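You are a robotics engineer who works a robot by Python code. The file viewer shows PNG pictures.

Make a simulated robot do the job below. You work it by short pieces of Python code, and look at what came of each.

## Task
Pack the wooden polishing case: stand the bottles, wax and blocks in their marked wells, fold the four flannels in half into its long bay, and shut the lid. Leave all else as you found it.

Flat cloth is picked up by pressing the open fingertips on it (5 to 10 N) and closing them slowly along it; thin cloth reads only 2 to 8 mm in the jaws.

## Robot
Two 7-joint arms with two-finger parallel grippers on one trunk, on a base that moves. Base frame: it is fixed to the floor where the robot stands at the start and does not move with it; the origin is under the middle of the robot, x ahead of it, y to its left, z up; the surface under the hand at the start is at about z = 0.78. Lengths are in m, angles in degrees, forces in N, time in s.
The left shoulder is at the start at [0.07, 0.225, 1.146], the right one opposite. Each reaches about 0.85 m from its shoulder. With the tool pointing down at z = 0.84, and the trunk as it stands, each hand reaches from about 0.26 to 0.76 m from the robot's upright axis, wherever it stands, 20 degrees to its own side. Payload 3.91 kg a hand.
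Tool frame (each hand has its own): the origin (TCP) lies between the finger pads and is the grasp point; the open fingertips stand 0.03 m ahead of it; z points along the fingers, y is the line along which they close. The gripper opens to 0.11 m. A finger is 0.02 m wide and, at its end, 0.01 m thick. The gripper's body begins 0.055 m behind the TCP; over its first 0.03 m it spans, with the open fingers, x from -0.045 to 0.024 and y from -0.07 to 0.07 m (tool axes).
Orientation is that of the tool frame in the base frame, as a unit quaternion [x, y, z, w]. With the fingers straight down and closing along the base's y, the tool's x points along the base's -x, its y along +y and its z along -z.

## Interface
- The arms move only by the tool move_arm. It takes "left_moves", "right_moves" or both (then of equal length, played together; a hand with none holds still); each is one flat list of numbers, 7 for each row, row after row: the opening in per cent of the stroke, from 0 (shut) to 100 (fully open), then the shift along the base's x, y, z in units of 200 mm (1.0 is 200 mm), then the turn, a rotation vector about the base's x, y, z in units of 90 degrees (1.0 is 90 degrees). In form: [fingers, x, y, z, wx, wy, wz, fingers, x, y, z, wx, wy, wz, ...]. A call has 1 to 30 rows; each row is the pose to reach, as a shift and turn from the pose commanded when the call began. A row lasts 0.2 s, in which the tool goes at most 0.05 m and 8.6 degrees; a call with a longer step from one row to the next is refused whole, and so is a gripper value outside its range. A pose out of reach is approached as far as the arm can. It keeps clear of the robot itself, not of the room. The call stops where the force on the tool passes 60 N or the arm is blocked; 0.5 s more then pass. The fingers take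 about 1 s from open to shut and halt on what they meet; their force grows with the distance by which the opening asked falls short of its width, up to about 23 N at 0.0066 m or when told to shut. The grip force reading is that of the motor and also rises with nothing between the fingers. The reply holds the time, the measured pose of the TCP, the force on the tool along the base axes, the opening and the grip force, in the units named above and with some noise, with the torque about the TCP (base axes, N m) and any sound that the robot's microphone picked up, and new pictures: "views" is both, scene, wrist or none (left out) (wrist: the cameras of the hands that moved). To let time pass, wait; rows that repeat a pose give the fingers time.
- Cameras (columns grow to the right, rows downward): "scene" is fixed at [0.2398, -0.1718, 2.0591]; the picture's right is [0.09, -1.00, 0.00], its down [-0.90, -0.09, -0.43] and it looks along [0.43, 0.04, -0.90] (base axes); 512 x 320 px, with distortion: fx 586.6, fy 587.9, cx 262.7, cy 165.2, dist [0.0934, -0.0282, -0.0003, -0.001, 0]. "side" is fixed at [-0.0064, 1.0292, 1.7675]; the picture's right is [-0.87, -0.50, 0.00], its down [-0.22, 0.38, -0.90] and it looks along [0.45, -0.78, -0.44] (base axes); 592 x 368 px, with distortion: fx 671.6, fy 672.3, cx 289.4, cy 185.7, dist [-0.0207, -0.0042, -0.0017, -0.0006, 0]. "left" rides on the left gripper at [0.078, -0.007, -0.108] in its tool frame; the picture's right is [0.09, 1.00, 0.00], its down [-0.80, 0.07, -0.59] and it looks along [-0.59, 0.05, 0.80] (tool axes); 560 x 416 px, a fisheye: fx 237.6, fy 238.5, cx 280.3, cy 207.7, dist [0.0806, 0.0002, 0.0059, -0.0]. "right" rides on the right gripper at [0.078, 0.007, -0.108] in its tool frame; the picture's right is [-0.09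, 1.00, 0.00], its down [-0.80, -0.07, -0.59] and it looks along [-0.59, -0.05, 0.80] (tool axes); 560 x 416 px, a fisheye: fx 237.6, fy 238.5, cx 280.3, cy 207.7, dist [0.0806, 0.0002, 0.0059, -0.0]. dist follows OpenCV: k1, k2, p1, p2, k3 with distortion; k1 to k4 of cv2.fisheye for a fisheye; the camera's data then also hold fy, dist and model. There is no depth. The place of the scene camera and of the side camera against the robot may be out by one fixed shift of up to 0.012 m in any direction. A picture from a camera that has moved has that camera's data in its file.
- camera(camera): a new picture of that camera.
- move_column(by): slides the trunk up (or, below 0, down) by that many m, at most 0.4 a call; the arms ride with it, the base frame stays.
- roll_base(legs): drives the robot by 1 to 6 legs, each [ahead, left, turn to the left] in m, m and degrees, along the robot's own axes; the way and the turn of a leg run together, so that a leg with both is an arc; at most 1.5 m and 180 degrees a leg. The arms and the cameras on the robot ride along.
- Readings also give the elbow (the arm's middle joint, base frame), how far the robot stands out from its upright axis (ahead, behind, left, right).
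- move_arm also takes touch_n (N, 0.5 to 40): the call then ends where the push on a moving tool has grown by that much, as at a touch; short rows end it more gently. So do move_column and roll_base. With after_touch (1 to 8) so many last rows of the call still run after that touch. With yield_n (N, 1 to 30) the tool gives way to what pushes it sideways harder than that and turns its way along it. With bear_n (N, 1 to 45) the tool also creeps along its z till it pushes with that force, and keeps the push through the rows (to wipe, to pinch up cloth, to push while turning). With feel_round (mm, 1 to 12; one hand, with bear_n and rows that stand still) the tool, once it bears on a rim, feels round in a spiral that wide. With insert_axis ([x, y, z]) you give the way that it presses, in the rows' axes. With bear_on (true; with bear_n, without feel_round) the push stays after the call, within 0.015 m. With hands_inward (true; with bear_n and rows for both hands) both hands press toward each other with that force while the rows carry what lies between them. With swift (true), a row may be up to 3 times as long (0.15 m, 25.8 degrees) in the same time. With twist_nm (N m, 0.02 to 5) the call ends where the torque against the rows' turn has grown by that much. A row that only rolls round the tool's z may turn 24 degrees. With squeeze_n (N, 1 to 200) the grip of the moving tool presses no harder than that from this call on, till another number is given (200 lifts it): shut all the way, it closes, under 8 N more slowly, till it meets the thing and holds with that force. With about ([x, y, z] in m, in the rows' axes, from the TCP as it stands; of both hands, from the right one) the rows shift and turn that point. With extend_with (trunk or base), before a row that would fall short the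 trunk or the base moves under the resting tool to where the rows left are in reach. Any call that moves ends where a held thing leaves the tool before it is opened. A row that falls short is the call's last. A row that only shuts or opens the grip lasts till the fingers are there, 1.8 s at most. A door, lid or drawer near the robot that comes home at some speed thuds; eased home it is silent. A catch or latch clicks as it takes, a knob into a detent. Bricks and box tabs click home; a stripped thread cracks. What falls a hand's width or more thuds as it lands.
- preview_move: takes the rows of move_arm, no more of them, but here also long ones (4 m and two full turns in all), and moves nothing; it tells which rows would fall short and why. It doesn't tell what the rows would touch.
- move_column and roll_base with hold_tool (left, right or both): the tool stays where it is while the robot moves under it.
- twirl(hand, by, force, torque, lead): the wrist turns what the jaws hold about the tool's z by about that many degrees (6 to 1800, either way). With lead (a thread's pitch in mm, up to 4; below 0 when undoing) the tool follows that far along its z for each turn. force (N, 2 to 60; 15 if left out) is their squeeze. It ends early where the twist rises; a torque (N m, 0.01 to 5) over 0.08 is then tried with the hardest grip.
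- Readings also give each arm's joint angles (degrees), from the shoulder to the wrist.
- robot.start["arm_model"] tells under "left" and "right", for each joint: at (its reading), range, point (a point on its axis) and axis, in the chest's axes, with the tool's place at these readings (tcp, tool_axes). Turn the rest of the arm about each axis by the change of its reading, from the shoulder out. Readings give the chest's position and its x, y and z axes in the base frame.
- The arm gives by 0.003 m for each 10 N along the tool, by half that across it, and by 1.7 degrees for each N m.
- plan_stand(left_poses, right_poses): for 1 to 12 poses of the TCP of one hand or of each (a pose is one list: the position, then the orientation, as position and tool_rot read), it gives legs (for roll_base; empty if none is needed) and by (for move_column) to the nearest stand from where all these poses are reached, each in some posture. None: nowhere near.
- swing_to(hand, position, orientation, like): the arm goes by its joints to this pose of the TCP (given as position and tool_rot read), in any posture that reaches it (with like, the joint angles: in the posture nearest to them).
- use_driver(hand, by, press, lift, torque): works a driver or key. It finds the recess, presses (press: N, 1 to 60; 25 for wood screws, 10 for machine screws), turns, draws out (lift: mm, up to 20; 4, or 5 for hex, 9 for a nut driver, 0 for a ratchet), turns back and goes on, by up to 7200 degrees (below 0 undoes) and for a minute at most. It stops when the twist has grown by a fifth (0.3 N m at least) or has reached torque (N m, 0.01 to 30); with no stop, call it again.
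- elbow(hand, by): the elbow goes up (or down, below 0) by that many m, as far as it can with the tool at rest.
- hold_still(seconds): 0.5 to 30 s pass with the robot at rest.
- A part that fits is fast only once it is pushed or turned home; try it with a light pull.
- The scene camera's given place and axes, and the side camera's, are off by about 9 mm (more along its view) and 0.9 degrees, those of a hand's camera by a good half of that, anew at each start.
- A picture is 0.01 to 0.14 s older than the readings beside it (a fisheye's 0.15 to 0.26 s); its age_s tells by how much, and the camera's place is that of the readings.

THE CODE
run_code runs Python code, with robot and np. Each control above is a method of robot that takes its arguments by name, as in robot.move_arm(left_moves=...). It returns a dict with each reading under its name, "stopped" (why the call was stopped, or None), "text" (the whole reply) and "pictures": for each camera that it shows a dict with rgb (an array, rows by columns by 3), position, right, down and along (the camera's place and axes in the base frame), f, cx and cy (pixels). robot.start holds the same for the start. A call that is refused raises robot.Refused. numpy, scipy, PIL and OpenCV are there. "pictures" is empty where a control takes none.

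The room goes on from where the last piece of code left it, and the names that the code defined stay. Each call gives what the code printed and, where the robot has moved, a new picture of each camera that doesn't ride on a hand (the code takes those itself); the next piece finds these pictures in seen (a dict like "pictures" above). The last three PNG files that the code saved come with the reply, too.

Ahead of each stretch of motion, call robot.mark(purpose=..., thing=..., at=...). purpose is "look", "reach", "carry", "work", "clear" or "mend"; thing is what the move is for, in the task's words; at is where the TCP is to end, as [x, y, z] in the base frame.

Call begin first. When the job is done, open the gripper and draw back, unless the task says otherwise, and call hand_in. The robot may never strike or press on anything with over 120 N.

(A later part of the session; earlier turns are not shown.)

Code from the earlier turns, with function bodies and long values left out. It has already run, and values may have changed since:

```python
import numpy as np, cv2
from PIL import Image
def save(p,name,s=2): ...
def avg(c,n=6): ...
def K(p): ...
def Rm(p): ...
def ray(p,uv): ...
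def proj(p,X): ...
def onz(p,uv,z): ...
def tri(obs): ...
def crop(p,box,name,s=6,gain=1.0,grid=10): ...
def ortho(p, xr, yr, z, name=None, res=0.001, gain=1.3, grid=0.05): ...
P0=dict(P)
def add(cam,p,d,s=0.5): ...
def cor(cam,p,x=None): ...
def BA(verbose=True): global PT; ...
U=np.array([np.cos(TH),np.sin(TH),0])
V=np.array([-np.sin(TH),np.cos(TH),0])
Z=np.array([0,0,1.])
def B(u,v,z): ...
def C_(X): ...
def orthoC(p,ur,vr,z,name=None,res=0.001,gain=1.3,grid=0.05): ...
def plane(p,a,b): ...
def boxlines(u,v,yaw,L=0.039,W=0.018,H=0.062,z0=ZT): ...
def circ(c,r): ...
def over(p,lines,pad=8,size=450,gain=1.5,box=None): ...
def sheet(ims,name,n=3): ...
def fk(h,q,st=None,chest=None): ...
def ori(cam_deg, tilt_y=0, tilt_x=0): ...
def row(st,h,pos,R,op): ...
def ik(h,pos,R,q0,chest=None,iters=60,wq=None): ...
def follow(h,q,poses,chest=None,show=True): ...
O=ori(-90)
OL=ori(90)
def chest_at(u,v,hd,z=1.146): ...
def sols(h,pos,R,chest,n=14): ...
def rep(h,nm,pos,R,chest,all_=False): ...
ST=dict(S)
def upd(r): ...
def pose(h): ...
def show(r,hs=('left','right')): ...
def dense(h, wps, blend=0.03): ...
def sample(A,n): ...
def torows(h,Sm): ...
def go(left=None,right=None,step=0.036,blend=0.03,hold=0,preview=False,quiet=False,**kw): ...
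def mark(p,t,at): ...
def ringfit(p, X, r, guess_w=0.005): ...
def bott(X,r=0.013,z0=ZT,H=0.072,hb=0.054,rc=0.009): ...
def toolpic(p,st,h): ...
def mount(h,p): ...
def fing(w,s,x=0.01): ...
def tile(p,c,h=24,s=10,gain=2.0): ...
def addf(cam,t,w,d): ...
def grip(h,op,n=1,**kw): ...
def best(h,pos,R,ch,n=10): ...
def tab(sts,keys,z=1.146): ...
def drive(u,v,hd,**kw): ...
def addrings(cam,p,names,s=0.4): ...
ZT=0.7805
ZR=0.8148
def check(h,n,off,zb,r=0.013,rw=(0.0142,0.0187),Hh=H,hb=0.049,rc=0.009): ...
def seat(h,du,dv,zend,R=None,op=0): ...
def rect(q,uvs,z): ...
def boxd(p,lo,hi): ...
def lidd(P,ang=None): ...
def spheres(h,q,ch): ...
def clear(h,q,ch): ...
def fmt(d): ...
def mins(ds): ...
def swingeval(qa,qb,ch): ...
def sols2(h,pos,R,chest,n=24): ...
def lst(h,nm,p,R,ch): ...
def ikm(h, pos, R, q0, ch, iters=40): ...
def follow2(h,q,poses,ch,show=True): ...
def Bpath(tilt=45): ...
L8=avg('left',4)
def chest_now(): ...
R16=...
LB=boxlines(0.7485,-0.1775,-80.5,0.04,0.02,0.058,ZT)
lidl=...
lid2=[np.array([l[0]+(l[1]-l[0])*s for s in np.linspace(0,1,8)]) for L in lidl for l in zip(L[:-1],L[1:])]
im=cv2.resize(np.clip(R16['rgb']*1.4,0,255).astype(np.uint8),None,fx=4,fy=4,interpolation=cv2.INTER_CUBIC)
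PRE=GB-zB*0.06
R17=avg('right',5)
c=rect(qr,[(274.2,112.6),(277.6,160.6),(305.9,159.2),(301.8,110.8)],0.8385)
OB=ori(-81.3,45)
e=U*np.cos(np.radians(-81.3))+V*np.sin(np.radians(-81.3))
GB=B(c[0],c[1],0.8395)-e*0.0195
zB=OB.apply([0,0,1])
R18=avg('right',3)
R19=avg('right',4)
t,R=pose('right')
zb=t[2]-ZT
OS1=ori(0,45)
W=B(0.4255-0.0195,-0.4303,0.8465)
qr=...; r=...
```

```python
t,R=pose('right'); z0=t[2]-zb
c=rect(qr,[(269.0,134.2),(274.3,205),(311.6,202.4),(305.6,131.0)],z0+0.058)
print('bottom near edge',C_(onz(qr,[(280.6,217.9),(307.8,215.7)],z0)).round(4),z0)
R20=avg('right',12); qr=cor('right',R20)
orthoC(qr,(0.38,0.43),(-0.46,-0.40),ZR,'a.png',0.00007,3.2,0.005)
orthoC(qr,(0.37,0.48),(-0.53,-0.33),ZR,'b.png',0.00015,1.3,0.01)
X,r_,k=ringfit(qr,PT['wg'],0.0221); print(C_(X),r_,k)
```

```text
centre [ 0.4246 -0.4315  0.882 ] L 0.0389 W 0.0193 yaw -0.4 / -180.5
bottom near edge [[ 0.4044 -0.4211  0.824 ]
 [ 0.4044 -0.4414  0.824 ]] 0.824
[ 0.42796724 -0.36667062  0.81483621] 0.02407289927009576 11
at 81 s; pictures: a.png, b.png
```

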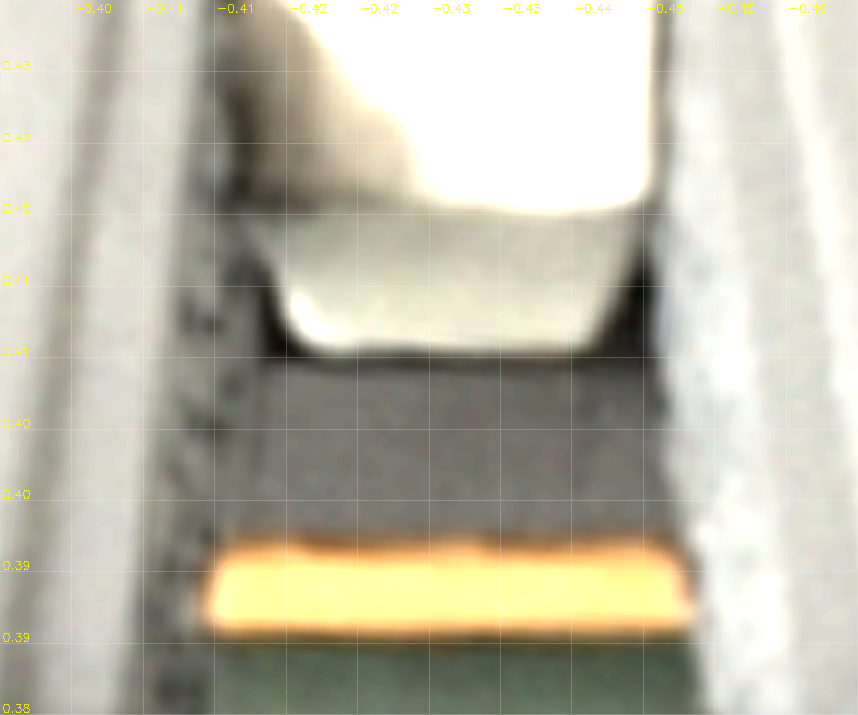

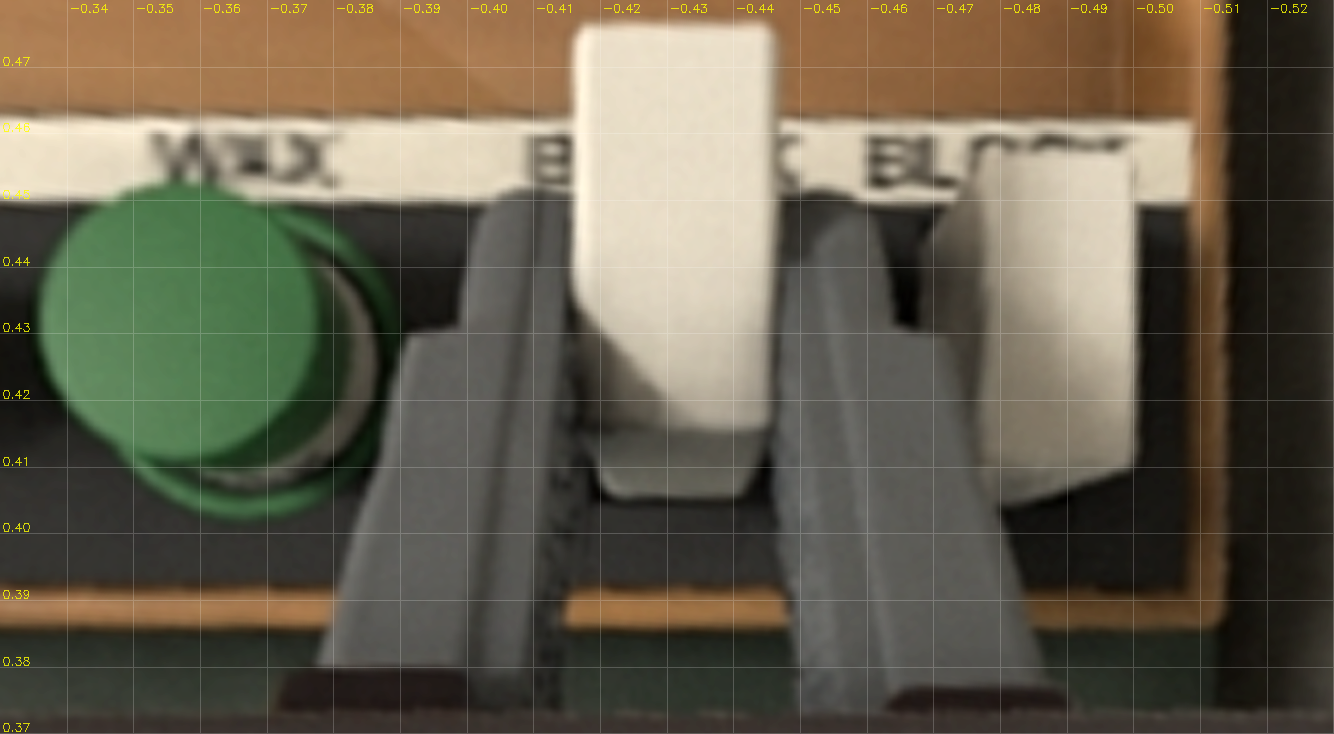

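```python
r=seat('right',0.0014,0.0016,0.8415,OS1)
R21=avg('right',3); save(R21,'a.png')
```

```text
t 82.0 stopped: stopped in row 4 (right hand): the force on the tool changed by as much as was asked; the commanded pose now lies on the row's line, as far along as the tool got base [0.0847, 0.1367, 21.2] chest z 1.301
  right uvz [ 0.4076 -0.429   0.8748] x [ 0.702 -0.002  0.712] z [ 0.712  0.002 -0.702] op 0.0195 grip 13.5 F [-0.9, -1.0, -1.4] 
     q [-52.4, 18.4, 56.1, 100.6, -48.6, -1.3, -147.8] elb [ 0.01  -0.241  1.122]
   ["right joints allow a turn about the tool's z of: [340.0, -30.0]", "stopped in row 4 (right hand): the force on the tool changed by as much as was asked; the commanded pose now lies on the row's line, as far along as the tool got"]
at 82 s; pictures: scene, side, a.png
```

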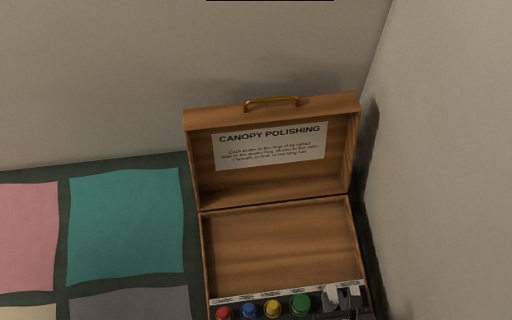

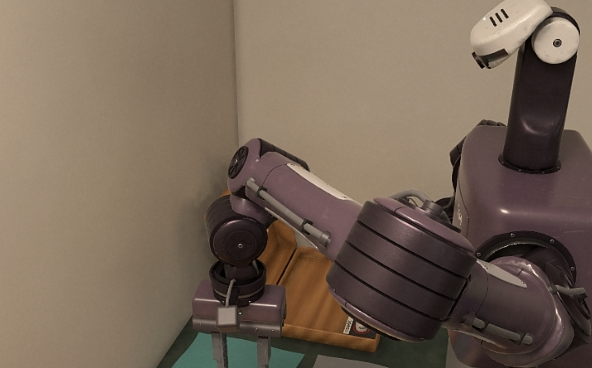

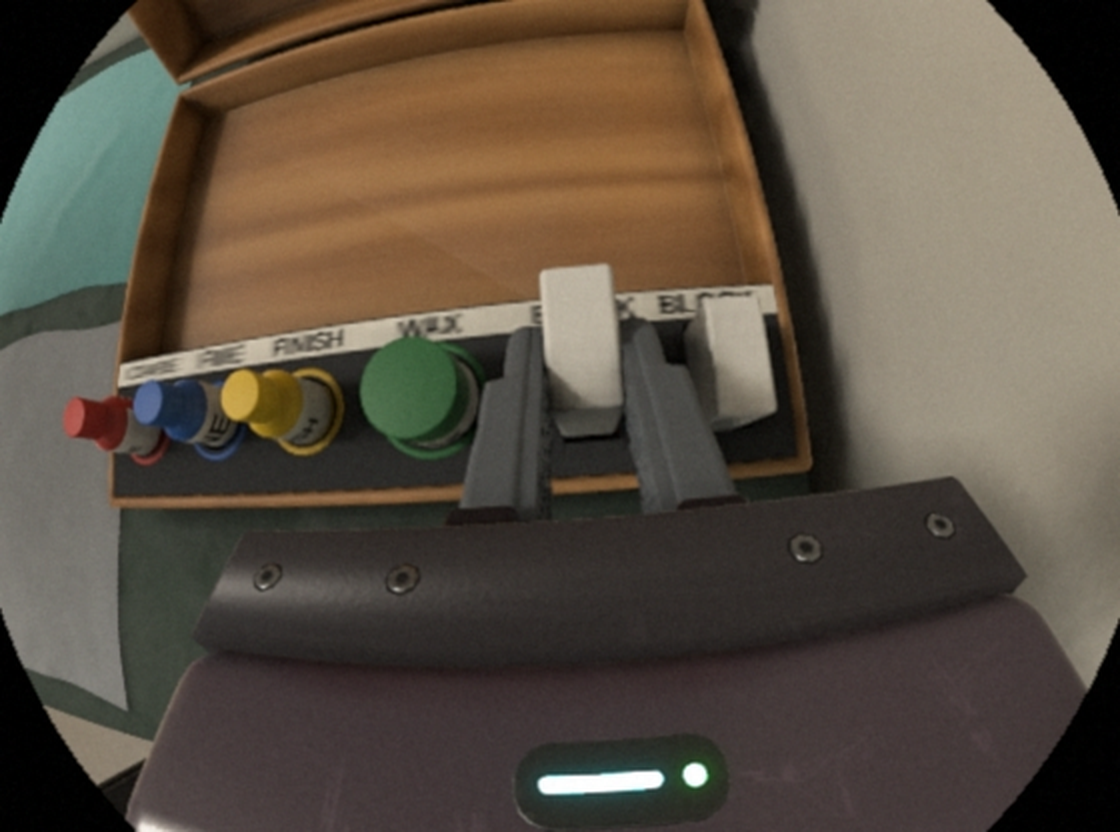

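```python
R21=avg('right',12); qr=cor('right',R21)
orthoC(qr,(0.38,0.43),(-0.46,-0.40),ZR,'a.png',0.00007,3.2,0.005)
orthoC(qr,(0.37,0.48),(-0.53,-0.33),ZR,'b.png',0.00015,1.3,0.01)
sheet([tile(R20,(290,175),60,6,1.2),tile(R21,(290,175),60,6,1.2)],'c.png',2)
```

```text
at 82 s; pictures: b.png, _t.png, c.png
```

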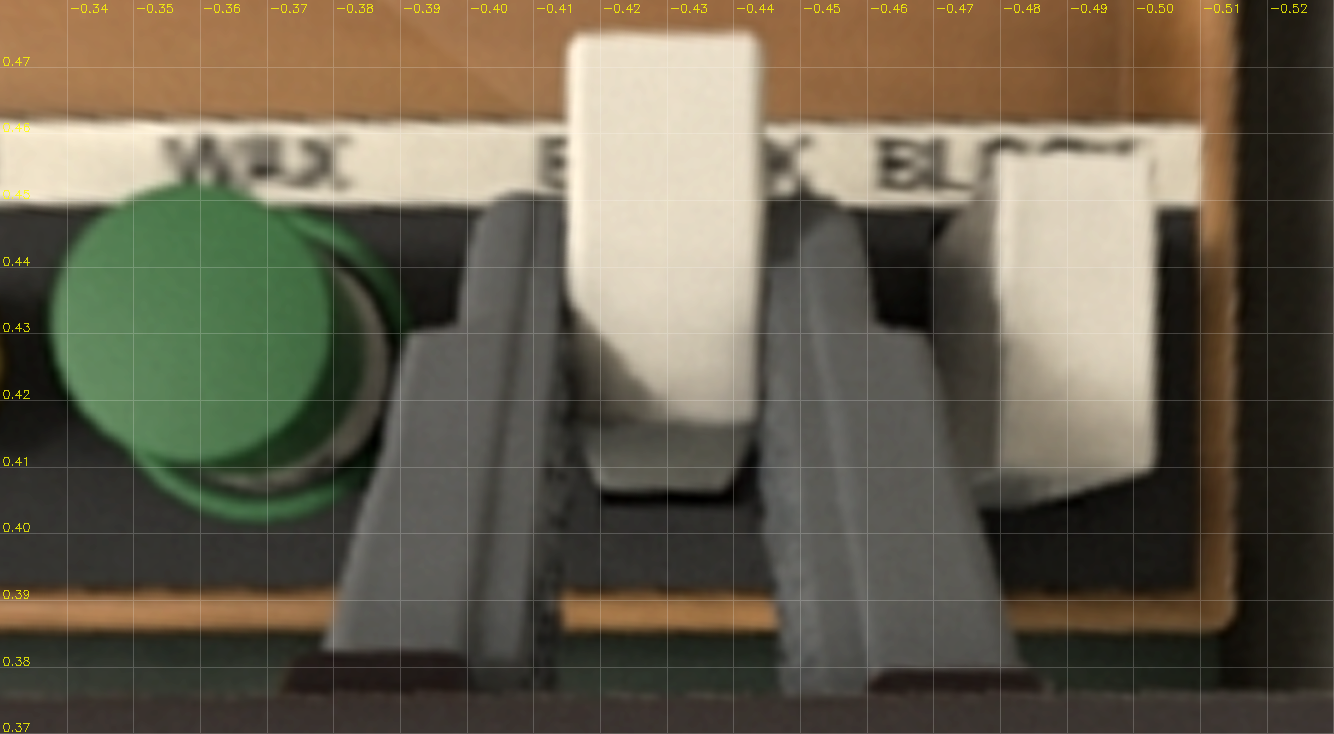

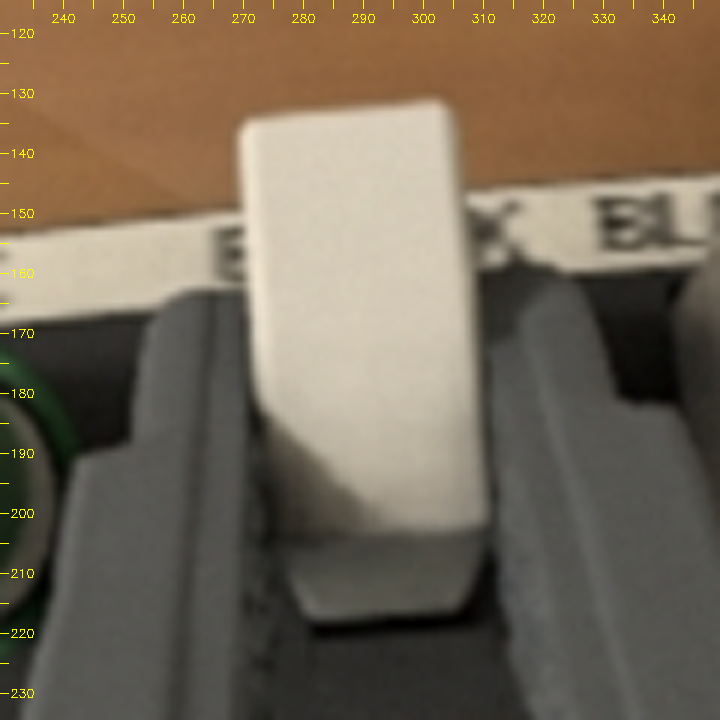

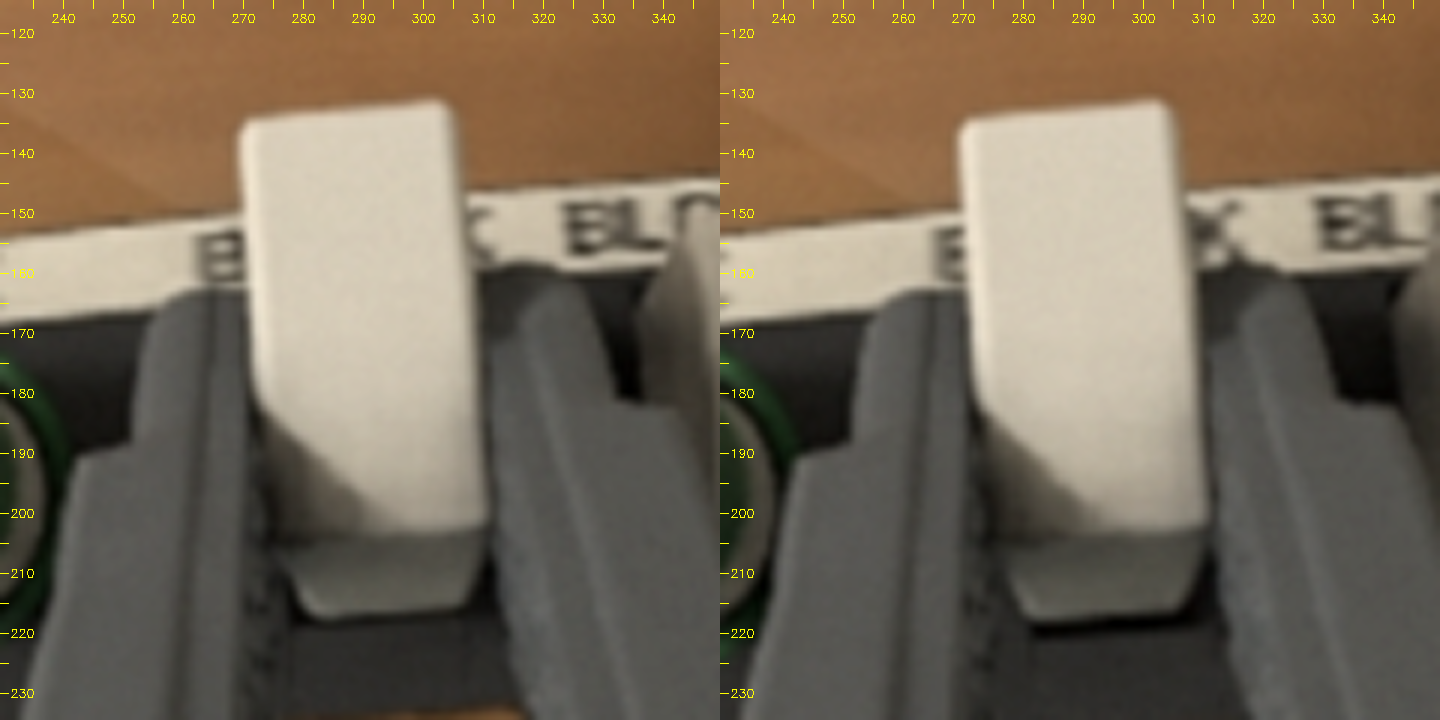

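```python
mark('mend','block',W)
t,R=pose('right')
r=go(right=[(t+Z*0.0008-V*0.0019-U*0.0006,R,0)],step=0.002,blend=0.0)
R22=avg('right',10); qr=cor('right',R22)
orthoC(qr,(0.385,0.425),(-0.46,-0.40),ZR,'a.png',0.00007,3.0,0.005)
```

```text
t 82.9 stopped: None base [0.0847, 0.1367, 21.2] chest z 1.3011
  right uvz [ 0.4063 -0.4305  0.8749] x [ 0.703 -0.001  0.711] z [ 0.711  0.003 -0.703] op 0.0195 grip 13.3 F [-0.4, -0.6, -2.0] 
     q [-52.5, 18.5, 56.2, 100.3, -48.7, -1.1, -147.9] elb [ 0.01  -0.242  1.123]
   ["right joints allow a turn about the tool's z of: [340.0, -30.0]"]
at 83 s; pictures: scene, side, a.png
```

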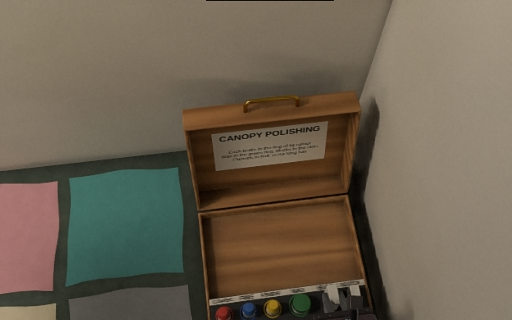

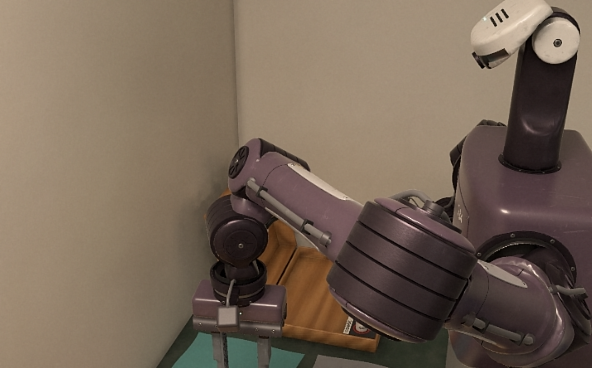

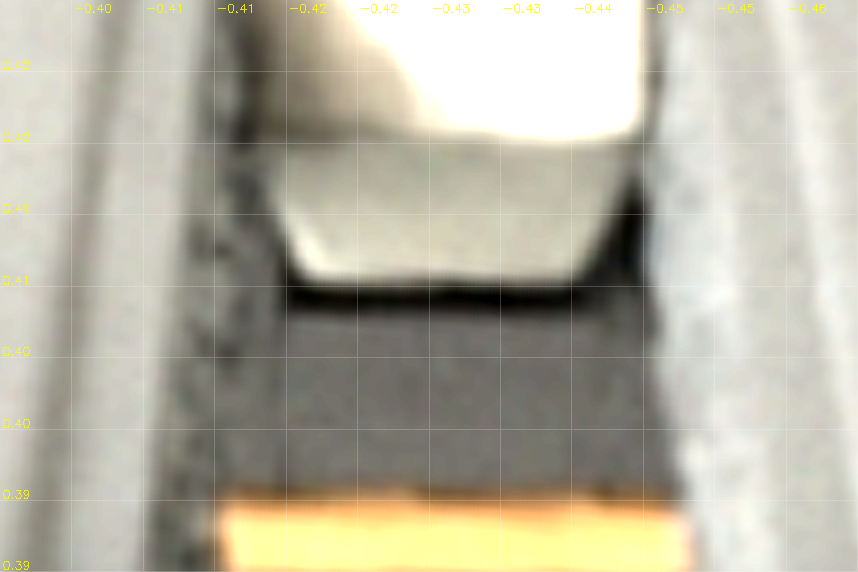

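```python
mark('carry','block',W)
t,R=pose('right')
r=seat('right',-0.0005,0.0,0.8415,R)
```

```text
t 85.1 stopped: stopped in row 7 (right hand): the force on the tool changed by as much as was asked; the commanded pose now lies on the row's line, as far along as the tool got base [0.0847, 0.1367, 21.2] chest z 1.301
  right uvz [ 0.4062 -0.4314  0.8466] x [ 0.7   -0.     0.714] z [ 0.714  0.003 -0.7  ] op 0.0195 grip 13.2 F [-0.7, -1.3, -1.5] 
     q [-50.7, 18.9, 52.7, 95.6, -45.8, 0.2, -151.5] elb [ 0.017 -0.242  1.115]
   ["right joints allow a turn about the tool's z of: [350.0, -30.0]", "stopped in row 7 (right hand): the force on the tool changed by as much as was asked; the commanded pose now lies on the row's line, as far along as the tool got"]
at 85 s; pictures: scene, side
```

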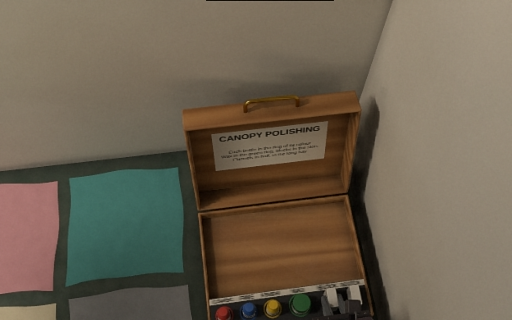

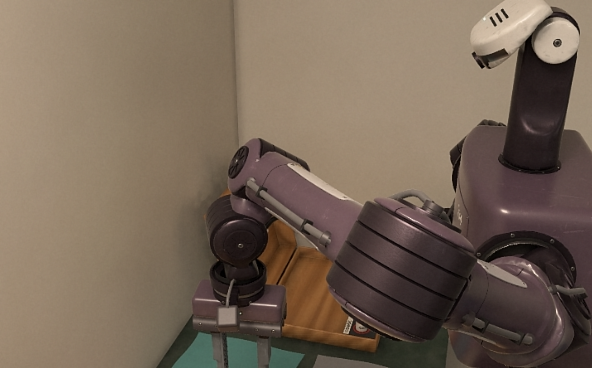

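```python
q8=cor('left',L8)
print('shelf corner',C_(tri([(cor('left',P0['left']),(455.5,201.3)),(q8,(439.5,107))])[0]))
orthoC(q8,(0.22,0.84),(-0.18,0.45),0.781,'a.png',0.0007,1.3,0.05)
CL={'grey':(0.385,-0.009),'teal':(0.665,-0.009),'yellow':(0.385,0.266),'pink':(0.665,0.266)}
D=0.086
seeds=[[70,25,-100,80,-55,0,60],[35,15,-25,70,-25,-85,-50],[100,20,-120,80,-60,20,60]]
def bm(h,p,R,ch):
    o=[ikm(h,p,R,s,ch) for s in seeds]; return [x[2] for x in o[:2]],o
def pair(u,v,z,ch): return 'L%s R%s'%tuple('/'.join('%.0f'%x for x in bm(h,B(u,v+s*D,z),R,ch)[0]) for h,s,R in(('left',1,OL),('right',-1,O)))
for z in(1.25,1.30):
    print('trunk',z)
    for st in[(0.115,0.112,7),(0.115,0.112,16),(0.115,0.112,-8),(0.11,0.03,-5),(0.07,0.12,20),(0.07,0.03,-5)]:
        ch=chest_at(*st,z); print(' ',st,' | '.join('%s %s'%(k,pair(*c,0.81,ch)) for k,c in CL.items()))
    for st in[(0.11,0.03,-27),(0.13,0.0,-25),(0.13,0.05,-32),(0.13,-0.04,-20),(0.15,0.08,-35)]:
        ch=chest_at(*st,z); print(' ',st,'hi',pair(0.62,-0.33,0.95,ch),'| lo',pair(0.5,-0.33,0.82,ch))
```

```text
shelf corner [0.83232362 0.42162149 0.7927    ]
trunk 1.25
  (0.115, 0.112, 7) grey L17/14 R14/12 | teal L-1/3 R25/16 | yellow L22/18 R20/14 | pink L24/21 R16/13
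  (0.115, 0.112, 16) grey L10/14 R10/9 | teal L-1/-1 R25/15 | yellow L24/16 R24/15 | pink L21/19 R24/17
  (0.115, 0.112, -8) grey L24/15 R22/18 | teal L22/14 R24/19 | yellow L14/12 R11/14 | pink L25/16 R-1/-1
  (0.11, 0.03, -5) grey L21/17 R22/17 | teal L23/17 R22/16 | yellow L18/17 R2/12 | pink L24/18 R-1/-1
  (0.07, 0.12, 20) grey L5/14 R14/13 | teal L-1/-1 R24/16 | yellow L23/14 R23/15 | pink L-1/6 R23/21
  (0.07, 0.03, -5) grey L23/15 R23/15 | teal L23/19 R18/18 | yellow L24/16 R2/9 | pink L24/23 R-1/-1
  (0.11, 0.03, -27) hi L14/6 R13/11 | lo L15/9 R25/17
  (0.13, 0.0, -25) hi L19/3 R18/5 | lo L18/12 R24/14
  (0.13, 0.05, -32) hi L19/4 R5/16 | lo L17/11 R23/17
  (0.13, -0.04, -20) hi L19/2 R18/2 | lo L19/14 R24/13
  (0.15, 0.08, -35) hi L19/4 R-1/20 | lo L16/9 R23/18
trunk 1.3
  (0.115, 0.112, 7) grey L18/22 R23/18 | teal L-1/0 R28/26 | yellow L28/26 R22/22 | pink L25/27 R10/15
  (0.115, 0.112, 16) grey L12/22 R19/13 | teal L-1/-1 R28/23 | yellow L26/24 R23/23 | pink L14/19 R24/21
  (0.115, 0.112, -8) grey L23/22 R27/26 | teal L21/19 R24/24 | yellow L22/11 R12/22 | pink L27/25 R-1/-1
  (0.11, 0.03, -5) grey L25/24 R24/25 | teal L24/22 R24/21 | yellow L26/7 R4/12 | pink L28/28 R-1/-1
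  (0.07, 0.12, 20) grey L7/14 R22/4 | teal L-1/-1 R29/25 | yellow L27/22 R26/22 | pink L-1/-1 R25/25
  (0.07, 0.03, -5) grey L23/23 R26/23 | teal L21/22 R2/18 | yellow L32/13 R3/9 | pink L28/34 R-1/-1
  (0.11, 0.03, -27) hi L13/7 R10/22 | lo L13/11 R26/27
  (0.13, 0.0, -25) hi L18/9 R18/12 | lo L17/12 R28/22
  (0.13, 0.05, -32) hi L19/10 R0/20 | lo L16/12 R26/26
  (0.13, -0.04, -20) hi L18/8 R20/8 | lo L18/14 R28/21
  (0.15, 0.08, -35) hi L18/10 R-1/20 | lo L14/11 R26/28
at 85 s; pictures: a.png
```

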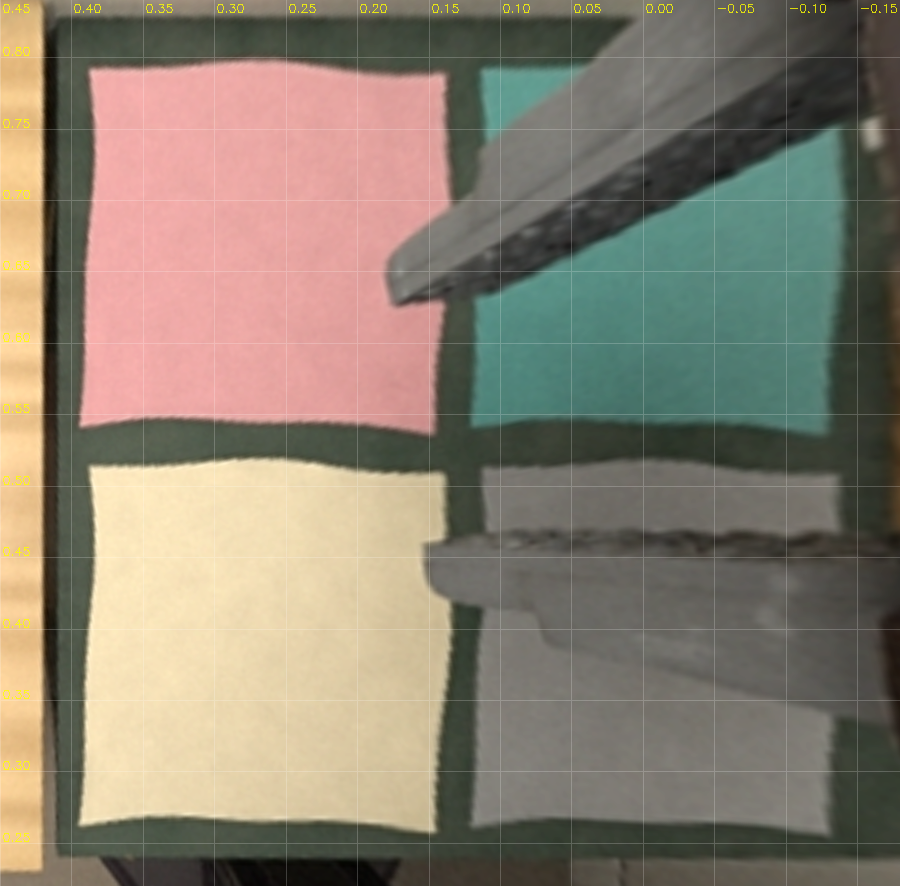

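```python
CL={'grey':(0.3885,-0.009),'teal':(0.6665,-0.009),'yellow':(0.3885,0.265),'pink':(0.6665,0.265)}
for st in[(0.11,0.03,-27),(0.13,0.0,-25),(0.13,0.03,-27),(0.13,-0.02,-20),(0.11,0.0,-22)]:
    ch=chest_at(*st,1.30); o=[]
    for u,z in((0.62,0.95),(0.5,0.82),(0.5,0.92)):
        ss=sols2('right',B(u,-0.416,z),O,ch,16); o.append('%.3f'%min(s[2][1] for s in ss))
    print(st,o,'hi',pair(0.62,-0.33,0.95,ch),'| lo',pair(0.5,-0.33,0.82,ch),'|',' | '.join('%s %s'%(k,pair(*CL[k],0.81,ch)) for k in('grey','teal')))
t,R=pose('right'); u,v=CL['yellow']
rows=[]
for p,Rr in[(t+Z*0.09,R),(B(0.45,-0.2,0.96),ori(-45,22)),(B(u,v-D,0.92),O),(B(u,v-D,0.81),O),(B(u,v-D,0.98),O)]: rows+=row(ST,'right',p,Rr,0.04)
print(robot.preview_move(right_moves=rows)['text'])
q,_=follow2('right',np.array(ST['right_joint angles']),[('up',t+Z*0.09,R),('mid',B(0.45,-0.2,0.96),ori(-45,22)),('y^',B(u,v-D,0.92),O),('y',B(u,v-D,0.81),O),('y^^',B(u,v-D,0.98),O)],chest_now())
```

```text
(0.11, 0.03, -27) ['-0.339', '-0.424', '-0.450'] hi L13/7 R10/22 | lo L13/11 R26/27 | grey L22/21 R24/22 | teal L27/23 R-1/-1
(0.13, 0.0, -25) ['-0.403', '-0.472', '-0.492'] hi L18/9 R18/12 | lo L17/12 R28/22 | grey L19/19 R22/22 | teal L28/22 R-1/-1
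(0.13, 0.03, -27) ['-0.351', '-0.436', '-0.461'] hi L15/8 R18/16 | lo L13/10 R26/25 | grey L21/20 R23/22 | teal L27/22 R-1/-1
(0.13, -0.02, -20) ['-0.448', '-0.501', '-0.521'] hi L14/8 R20/9 | lo L14/11 R28/21 | grey L20/20 R21/22 | teal L28/22 R-1/0
(0.11, 0.0, -22) ['-0.392', '-0.468', '-0.491'] hi L11/6 R18/13 | lo L13/10 R28/23 | grey L22/21 R23/22 | teal L27/23 R-1/-1
right hand would fall short: row 3, 4, 5 (row 3: joint 1, 2 at its end (1 is at the shoulder); short by 0.261 m and 33.0 degrees; another posture of the arm reaches the last pose; with extend_with the robot looks for a place from which the rows are in reach)
   up m18 [ -47.   15.   69.  107.  -64.   -7. -144.] wall 0.053 far 0.400 lid 0.235 items 0.011 table 0.088
   mid m4 [-44. 115.  11. 140. -62. -34.  23.] wall 0.102 far 0.329 lid 0.203 items 0.058 table 0.135
   y^ m-1 [-66. 147.  50. 136. -43.  -4. 101.] wall 0.201 far 0.303 lid 0.211 items 0.070 table 0.139
   y m-1 [-66. 147.  41. 138. -39. -14.  96.] wall 0.269 far 0.303 lid 0.288 items 0.203 table 0.142
   y^^ m-1 [-66. 147.  61. 137. -52.   2. 107.] wall 0.269 far 0.303 lid 0.291 items 0.205 table 0.144
at 85 s; pictures: scene, side
```

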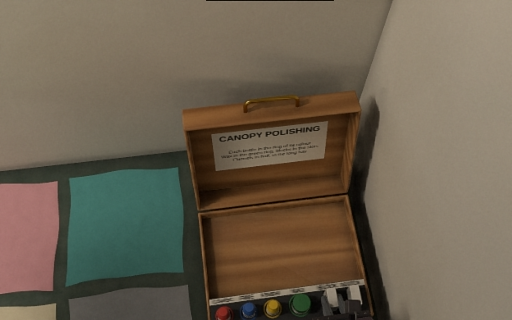

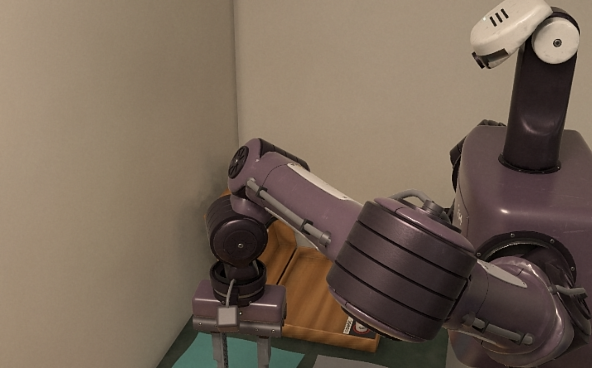

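```python
def pv(left=None,right=None):
    kw={}
    for h,w in(('left',left),('right',right)):
        if w: kw[h+'_moves']=[float(x) for p,R in w for x in row(ST,h,p,R,0.04)]
    return robot.preview_move(**kw)['text']
pL,RL=pose('left')
for k in('pink','yellow'):
    u,v=CL[k]
    for mid in[(B(0.56,-0.15,0.95),ori(-30,45)),(B(0.58,-0.1,0.93),ori(-45,35))]:
        wr=[(t+Z*0.085,R),mid,(B(u,v-D,0.89),O),(B(u,v-D,0.81),O),(B(u,v-D,0.98),O),(B(u,v-D,0.99),O)]
        wl=[(pL,RL),(B(u,v+D,1.0),OL),(B(u,v+D,0.89),OL),(B(u,v+D,0.81),OL),(B(u,v+D,0.98),OL),(B(u,v+D,0.99),OL)]
        print(k,pv(wl,wr))
        q,_=follow2('right',np.array(ST['right_joint angles']),[(str(i),*w) for i,w in enumerate(wr[:5])],chest_now())
```

```text
pink right hand would fall short: row 2, 3, 4, 5 (row 2: joint 5, 7 at its end (1 is at the shoulder); short by 0.006 m and 1.0 degrees; another posture of the arm reaches the last pose; with extend_with the robot looks for a place from which the rows are in reach)
   0 m18 [ -46.   15.   68.  106.  -64.   -7. -145.] wall 0.053 far 0.400 lid 0.235 items 0.008 table 0.085
   1 m10 [   4.   65.  -53.  128.   44.  -81. -119.] wall 0.096 far 0.239 lid 0.099 items 0.053 table 0.130
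   2 m10 [ 30. -13. -20.  63.  -5. -96. -54.] wall 0.163 far 0.094 lid 0.106 items 0.120 table 0.079
   3 m14 [ 42.  -8. -27.  37. -48. -73. -11.] wall 0.434 far 0.094 lid 0.233 items 0.225 table -0.001
   4 m5 [  35.  -12.  -28.   72.   22. -110.  -74.] wall 0.436 far 0.093 lid 0.232 items 0.217 table 0.042
pink right hand would fall short: row 3, 4, 5 (row 3: the arm would meet the robot's body; short by 0.02 m and 4.0 degrees; another posture of the arm reaches the last pose; with extend_with the robot looks for a place from which the rows are in reach)
   0 m18 [ -46.   15.   68.  106.  -64.   -7. -145.] wall 0.053 far 0.400 lid 0.235 items 0.008 table 0.085
   1 m11 [  2.  40. -31. 119.  -2. -97. -89.] wall 0.097 far 0.209 lid 0.098 items 0.049 table 0.123
   2 m10 [ 30. -13. -20.  63.  -3. -96. -56.] wall 0.259 far 0.094 lid 0.129 items 0.134 table 0.079
   3 m14 [ 42.  -8. -26.  38. -46. -74. -12.] wall 0.434 far 0.094 lid 0.233 items 0.224 table -0.001
   4 m5 [  35.  -12.  -27.   72.   20. -110.  -73.] wall 0.436 far 0.093 lid 0.233 items 0.218 table 0.042
yellow right hand would fall short: row 2, 5, 6 (row 2: joint 5, 7 at its end (1 is at the shoulder); short by 0.006 m and 1.0 degrees; another posture of the arm reaches the last pose; with extend_with the robot looks for a place from which the rows are in reach)
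   0 m18 [ -46.   15.   68.  106.  -64.   -7. -145.] wall 0.053 far 0.400 lid 0.235 items 0.008 table 0.085
   1 m10 [   4.   65.  -53.  128.   44.  -81. -119.] wall 0.096 far 0.239 lid 0.099 items 0.053 table 0.130
   2 m5 [  -3.    7.  -53.  113.    7. -106.  -36.] wall 0.145 far 0.260 lid 0.133 items 0.116 table 0.079
   3 m16 [ -5.   7. -53. 101.  12. -93. -41.] wall 0.368 far 0.371 lid 0.370 items 0.197 table -0.001
   4 m-1 [  -8.    0.  -44.  123.  -13. -115.  -27.] wall 0.366 far 0.371 lid 0.378 items 0.192 table 0.041
yellow right hand would fall short: row 5, 6 (row 5: the arm would meet the robot's body; short by 0.054 m and 0.0 degrees; another posture of the arm reaches the last pose; with extend_with the robot looks for a place from which the rows are in reach)
   0 m18 [ -46.   15.   68.  106.  -64.   -7. -145.] wall 0.053 far 0.400 lid 0.235 items 0.008 table 0.085
   1 m11 [  2.  40. -31. 119.  -2. -97. -89.] wall 0.097 far 0.209 lid 0.098 items 0.049 table 0.123
   2 m4 [  -2.    7.  -54.  112.    9. -106.  -38.] wall 0.231 far 0.228 lid 0.149 items 0.146 table 0.079
   3 m16 [ -5.   7. -52. 101.   9. -93. -39.] wall 0.367 far 0.371 lid 0.370 items 0.195 table -0.001
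   4 m-1 [   1.    8.  -55.  123.   13. -115.  -38.] wall 0.366 far 0.371 lid 0.378 items 0.176 table 0.041
at 85 s; pictures: scene, side
```

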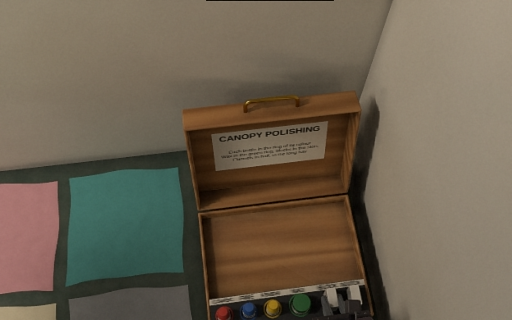

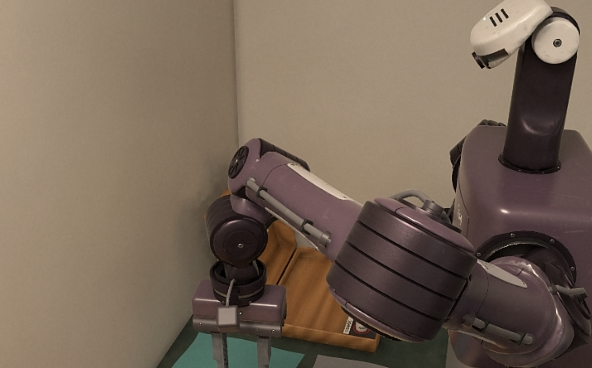

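```python
u,v=CL['yellow']
for mids in[[(B(0.56,-0.22,0.94),ori(-45,35)),(B(0.56,-0.08,0.97),O)],[(B(0.56,-0.28,0.94),ori(-50,30)),(B(0.54,-0.12,0.96),O)],[(B(0.58,-0.15,0.94),ori(-45,35)),(B(0.54,0.0,0.98),O)],[(B(0.58,-0.15,0.94),ori(-45,35)),(B(0.52,0.0,1.03),O)]]:
    wr=[(t+Z*0.085,R)]+mids+[(B(u,v-D,0.89),O),(B(u,v-D,0.81),O),(B(u,v-D,0.98),O),(B(0.6665,v-D,0.81),O)]
    print(pv(None,wr))
    q,_=follow2('right',np.array(ST['right_joint angles']),[(str(i),*w) for i,w in enumerate(wr[:5])],chest_now())
```

```text
right hand would fall short: row 3, 4, 6, 7 (row 3: joint 6 at its end (1 is at the shoulder); short by 0.029 m and 11.0 degrees; another posture of the arm reaches the last pose; with extend_with the robot looks for a place from which the rows are in reach)
   0 m18 [ -46.   15.   68.  106.  -64.   -7. -145.] wall 0.053 far 0.400 lid 0.235 items 0.008 table 0.085
   1 m15 [-19.  31.  10. 123. -40. -85. -81.] wall 0.091 far 0.229 lid 0.089 items 0.051 table 0.128
   2 m-1 [  -1.   -7.    9.  118.  -14. -115.  -79.] wall 0.241 far 0.201 lid 0.091 items 0.114 table 0.137
   3 m-1 [  -3.    6.  -52.  113.    5. -106.  -35.] wall 0.360 far 0.229 lid 0.149 items 0.167 table 0.079
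   4 m16 [ -5.   7. -52. 101.   9. -93. -39.] wall 0.367 far 0.371 lid 0.370 items 0.195 table -0.001
right hand would fall short: row 3, 4, 6, 7 (row 3: joint 6 at its end (1 is at the shoulder); short by 0.024 m and 7.0 degrees; another posture of the arm reaches the last pose; with extend_with the robot looks for a place from which the rows are in reach)
   0 m18 [ -46.   15.   68.  106.  -64.   -7. -145.] wall 0.053 far 0.400 lid 0.235 items 0.008 table 0.085
   1 m20 [ -16.   16.   25.  119.  -37.  -87. -103.] wall 0.087 far 0.221 lid 0.090 items 0.051 table 0.128
   2 m-1 [  -4.   -6.   14.  121.  -10. -115.  -88.] wall 0.255 far 0.214 lid 0.088 items 0.103 table 0.134
   3 m-1 [  -3.    7.  -53.  113.    8. -106.  -37.] wall 0.346 far 0.242 lid 0.136 items 0.134 table 0.079
   4 m16 [ -5.   7. -52. 101.   8. -93. -38.] wall 0.368 far 0.371 lid 0.370 items 0.196 table -0.001
right hand would fall short: row 3, 4, 6, 7 (row 3: joint 6 at its end (1 is at the shoulder); short by 0.057 m and 20.0 degrees; another posture of the arm reaches the last pose; with extend_with the robot looks for a place from which the rows are in reach)
   0 m18 [ -46.   15.   68.  106.  -64.   -7. -145.] wall 0.053 far 0.400 lid 0.235 items 0.008 table 0.085
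   1 m13 [ -8.  38. -15. 121.  -8. -93. -94.] wall 0.096 far 0.209 lid 0.077 items 0.051 table 0.128
   2 m-1 [  -4.   -5.   -5.  121.  -12. -115.  -67.] wall 0.238 far 0.206 lid 0.099 items 0.137 table 0.139
   3 m-1 [  -3.    6.  -52.  113.    5. -106.  -35.] wall 0.368 far 0.251 lid 0.214 items 0.195 table 0.079
   4 m16 [ -4.   7. -54. 101.  15. -93. -43.] wall 0.369 far 0.371 lid 0.370 items 0.198 table -0.001
right hand would fall short: row 3, 4, 6, 7 (row 3: joint 6 at its end (1 is at the shoulder); short by 0.095 m and 29.0 degrees; another posture of the arm reaches the last pose; with extend_with the robot looks for a place from which the rows are in reach)
   0 m18 [ -46.   15.   68.  106.  -64.   -7. -145.] wall 0.053 far 0.400 lid 0.235 items 0.008 table 0.085
   1 m13 [ -8.  38. -15. 121.  -8. -93. -94.] wall 0.096 far 0.209 lid 0.077 items 0.051 table 0.128
   2 m-1 [ -11.   -3.   -7.  131.  -10. -115.  -68.] wall 0.238 far 0.210 lid 0.104 items 0.139 table 0.149
   3 m-1 [  -3.    6.  -52.  113.    4. -106.  -35.] wall 0.369 far 0.280 lid 0.229 items 0.195 table 0.079
   4 m16 [ -5.   7. -52. 101.   9. -93. -39.] wall 0.367 far 0.371 lid 0.370 items 0.195 table -0.001
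at 85 s; pictures: scene, side
```

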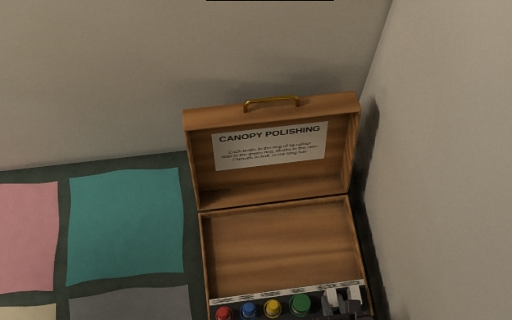

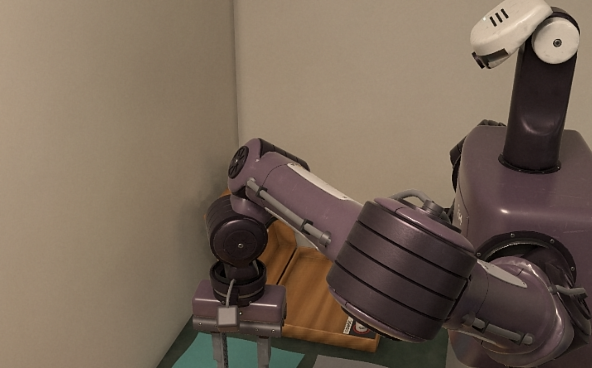

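```python
ch=chest_now()
for ps,Rs in[(t+Z*0.09,R),(B(0.44,-0.36,0.96),ori(-15,45)),(B(0.5,-0.25,0.97),ori(-35,45))]:
    qa,_=follow2('right',np.array(ST['right_joint angles']),[('a',t+Z*0.07,R),('b',ps,Rs)],ch,False); print(C_(ps).round(2),qa.round(0))
    for pe in(B(u,v-D,0.95),B(0.45,0.05,0.97),B(0.5,-0.05,0.97)):
        ss=[s for s in sols2('right',pe,O,ch,20) if s[1][2]<-60 and s[1][5]>-50 and s[0]>3]
        for s in ss[:1]+ss[-1:]:
            e=swingeval(qa,s[1],ch); print('   ',C_(pe).round(2),'m%.0f'%s[0],s[1].round(0),'dev %.2f sink %.2f len %.2f'%e[:3],fmt(e[3]))
```

```text
[ 0.41 -0.43  0.94] [ -47.   15.   69.  107.  -64.   -7. -144.]
    [0.39 0.18 0.95] m4 [  84.    6. -102.  112.  -80.  -11.  114.] dev 0.24 sink 0.03 len 2.03 wall 0.053 far 0.170 lid 0.076 items 0.021 table 0.095
    [0.39 0.18 0.95] m22 [ 103.   -1. -117.  115.  -60.    0.  121.] dev 0.31 sink 0.02 len 2.50 wall 0.053 far 0.145 lid 0.065 items 0.025 table 0.102
    [0.45 0.05 0.97] m14 [  98.   32. -114.  126.  -70.   -5.   98.] dev 0.20 sink 0.01 len 2.44 wall 0.053 far 0.155 lid 0.075 items 0.044 table 0.119
    [0.45 0.05 0.97] m17 [ 111.   26. -127.  127.  -57.   -0.  102.] dev 0.23 sink 0.01 len 2.82 wall 0.053 far 0.147 lid 0.070 items 0.050 table 0.120
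    [ 0.5  -0.05  0.97] m10 [  96.   55. -112.  124.  -74.   -6.   75.] dev 0.13 sink 0.01 len 2.53 wall 0.053 far 0.152 lid 0.066 items 0.054 table 0.123
    [ 0.5  -0.05  0.97] m10 [ 117.   45. -137.  125.  -57.    1.   79.] dev 0.15 sink 0.01 len 3.15 wall 0.053 far 0.146 lid 0.065 items 0.055 table 0.123
[ 0.44 -0.36  0.96] [ -42.    3.   61.  128.  -56.  -30. -132.]
    [0.39 0.18 0.95] m8 [  88.    4. -106.  113.  -76.   -8.  115.] dev 0.31 sink 0.00 len 2.45 wall 0.133 far 0.180 lid 0.090 items 0.077 table 0.139
    [0.39 0.18 0.95] m19 [ 107.   -4. -121.  116.  -54.    3.  123.] dev 0.39 sink 0.00 len 2.98 wall 0.133 far 0.161 lid 0.082 items 0.079 table 0.139
    [0.45 0.05 0.97] m7 [  91.   35. -106.  125.  -77.   -8.   97.] dev 0.23 sink 0.00 len 2.78 wall 0.133 far 0.184 lid 0.086 items 0.079 table 0.155
    [0.45 0.05 0.97] m17 [ 110.   26. -126.  127.  -58.   -1.  102.] dev 0.30 sink 0.00 len 3.41 wall 0.133 far 0.169 lid 0.083 items 0.079 table 0.155
    [ 0.5  -0.05  0.97] m8 [  94.   55. -109.  123.  -76.   -7.   74.] dev 0.18 sink 0.00 len 3.30 wall 0.133 far 0.178 lid 0.081 items 0.079 table 0.155
    [ 0.5  -0.05  0.97] m17 [ 107.   51. -124.  124.  -67.   -3.   77.] dev 0.21 sink 0.00 len 3.72 wall 0.133 far 0.172 lid 0.079 items 0.079 table 0.155
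[ 0.5  -0.25  0.97] [ -48.   36.    6.  138.   34.  -65. -143.]
    [0.39 0.18 0.95] m3 [  83.    6. -102.  112.  -81.  -11.  114.] dev 0.23 sink 0.00 len 2.39 wall 0.193 far 0.199 lid 0.110 items 0.098 table 0.139
    [0.39 0.18 0.95] m16 [ 112.   -7. -124.  117.  -48.    5.  125.] dev 0.34 sink 0.00 len 3.21 wall 0.193 far 0.178 lid 0.107 items 0.103 table 0.139
    [0.45 0.05 0.97] m8 [  92.   34. -107.  125.  -76.   -8.   97.] dev 0.19 sink 0.00 len 3.12 wall 0.193 far 0.199 lid 0.110 items 0.103 table 0.157
    [0.45 0.05 0.97] m17 [ 102.   31. -118.  126.  -67.   -4.   99.] dev 0.21 sink 0.00 len 3.44 wall 0.193 far 0.197 lid 0.111 items 0.103 table 0.157
    [ 0.5  -0.05  0.97] m6 [  90.   56. -105.  123.  -78.   -8.   74.] dev 0.12 sink 0.01 len 3.97 wall 0.178 far 0.199 lid 0.108 items 0.103 table 0.148
    [ 0.5  -0.05  0.97] m5 [ 121.   42. -142.  126.  -53.    2.   81.] dev 0.16 sink 0.02 len 5.38 wall 0.193 far 0.198 lid 0.114 items 0.103 table 0.142
at 85 s; pictures: none, as the robot has not moved
```

```python
t,R=pose('right'); mark('clear','block',t+Z*0.10)
r=grip('right',0.031)
r=go(right=[(t+Z*0.04,R,0.031),(t+Z*0.10,R,0.04)],step=0.034,quiet=True)
R23=avg('right',3); save(R23,'a.png')
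u,v=CL['yellow']; mark('reach','yellow flannel',B(u,v-D,0.811))
qa=np.array(ST['right_joint angles']); pe=B(0.49,-0.04,0.97)
qb,e=ik('right',pe,O,[100,50,-117,124,-71,-5,78],chest_now()); ev=swingeval(qa,qb,chest_now()); print(qb.round(0),'dev %.2f sink %.2f len %.2f'%ev[:3],fmt(ev[3]))
if ev[0]<0.18 and min(ev[3].values())>0.04:
    r=upd(robot.swing_to(hand='right',position=[float(x) for x in pe],orientation=[float(x) for x in O.as_quat()],like=[float(x) for x in qb])); show(r,['right'])
    wr=[(B(u,v-D,0.89),O),(B(u,v-D,0.81),O),(B(u,v-D,0.99),O),(B(0.55,0.1-D,0.99),O)]
    wl=[(B(u,v+D,0.89),OL),(B(u,v+D,0.81),OL),(B(u,v+D,0.99),OL),(B(0.55,0.1+D,0.99),OL)]
    print(pv(wl,wr))
```

```text
[ 100.   52. -117.  126.  -71.   -5.   78.] dev 0.13 sink 0.01 len 2.60 wall 0.054 far 0.164 lid 0.080 items 0.054 table 0.130
t 92.4 stopped: None base [0.0847, 0.1367, 21.2] chest z 1.3018
  right uvz [ 0.4902 -0.0388  0.9697] x [-0.    -1.     0.001] z [-0.002 -0.001 -1.   ] op 0.0405 grip 0.0 F [-0.2, 0.8, -0.4] 
     q [98.5, 52.6, -114.5, 126.5, -72.6, -6.4, 79.2] elb [ 0.433 -0.305  1.323]
every row is in reach
at 92 s; pictures: scene, side, a.png
```

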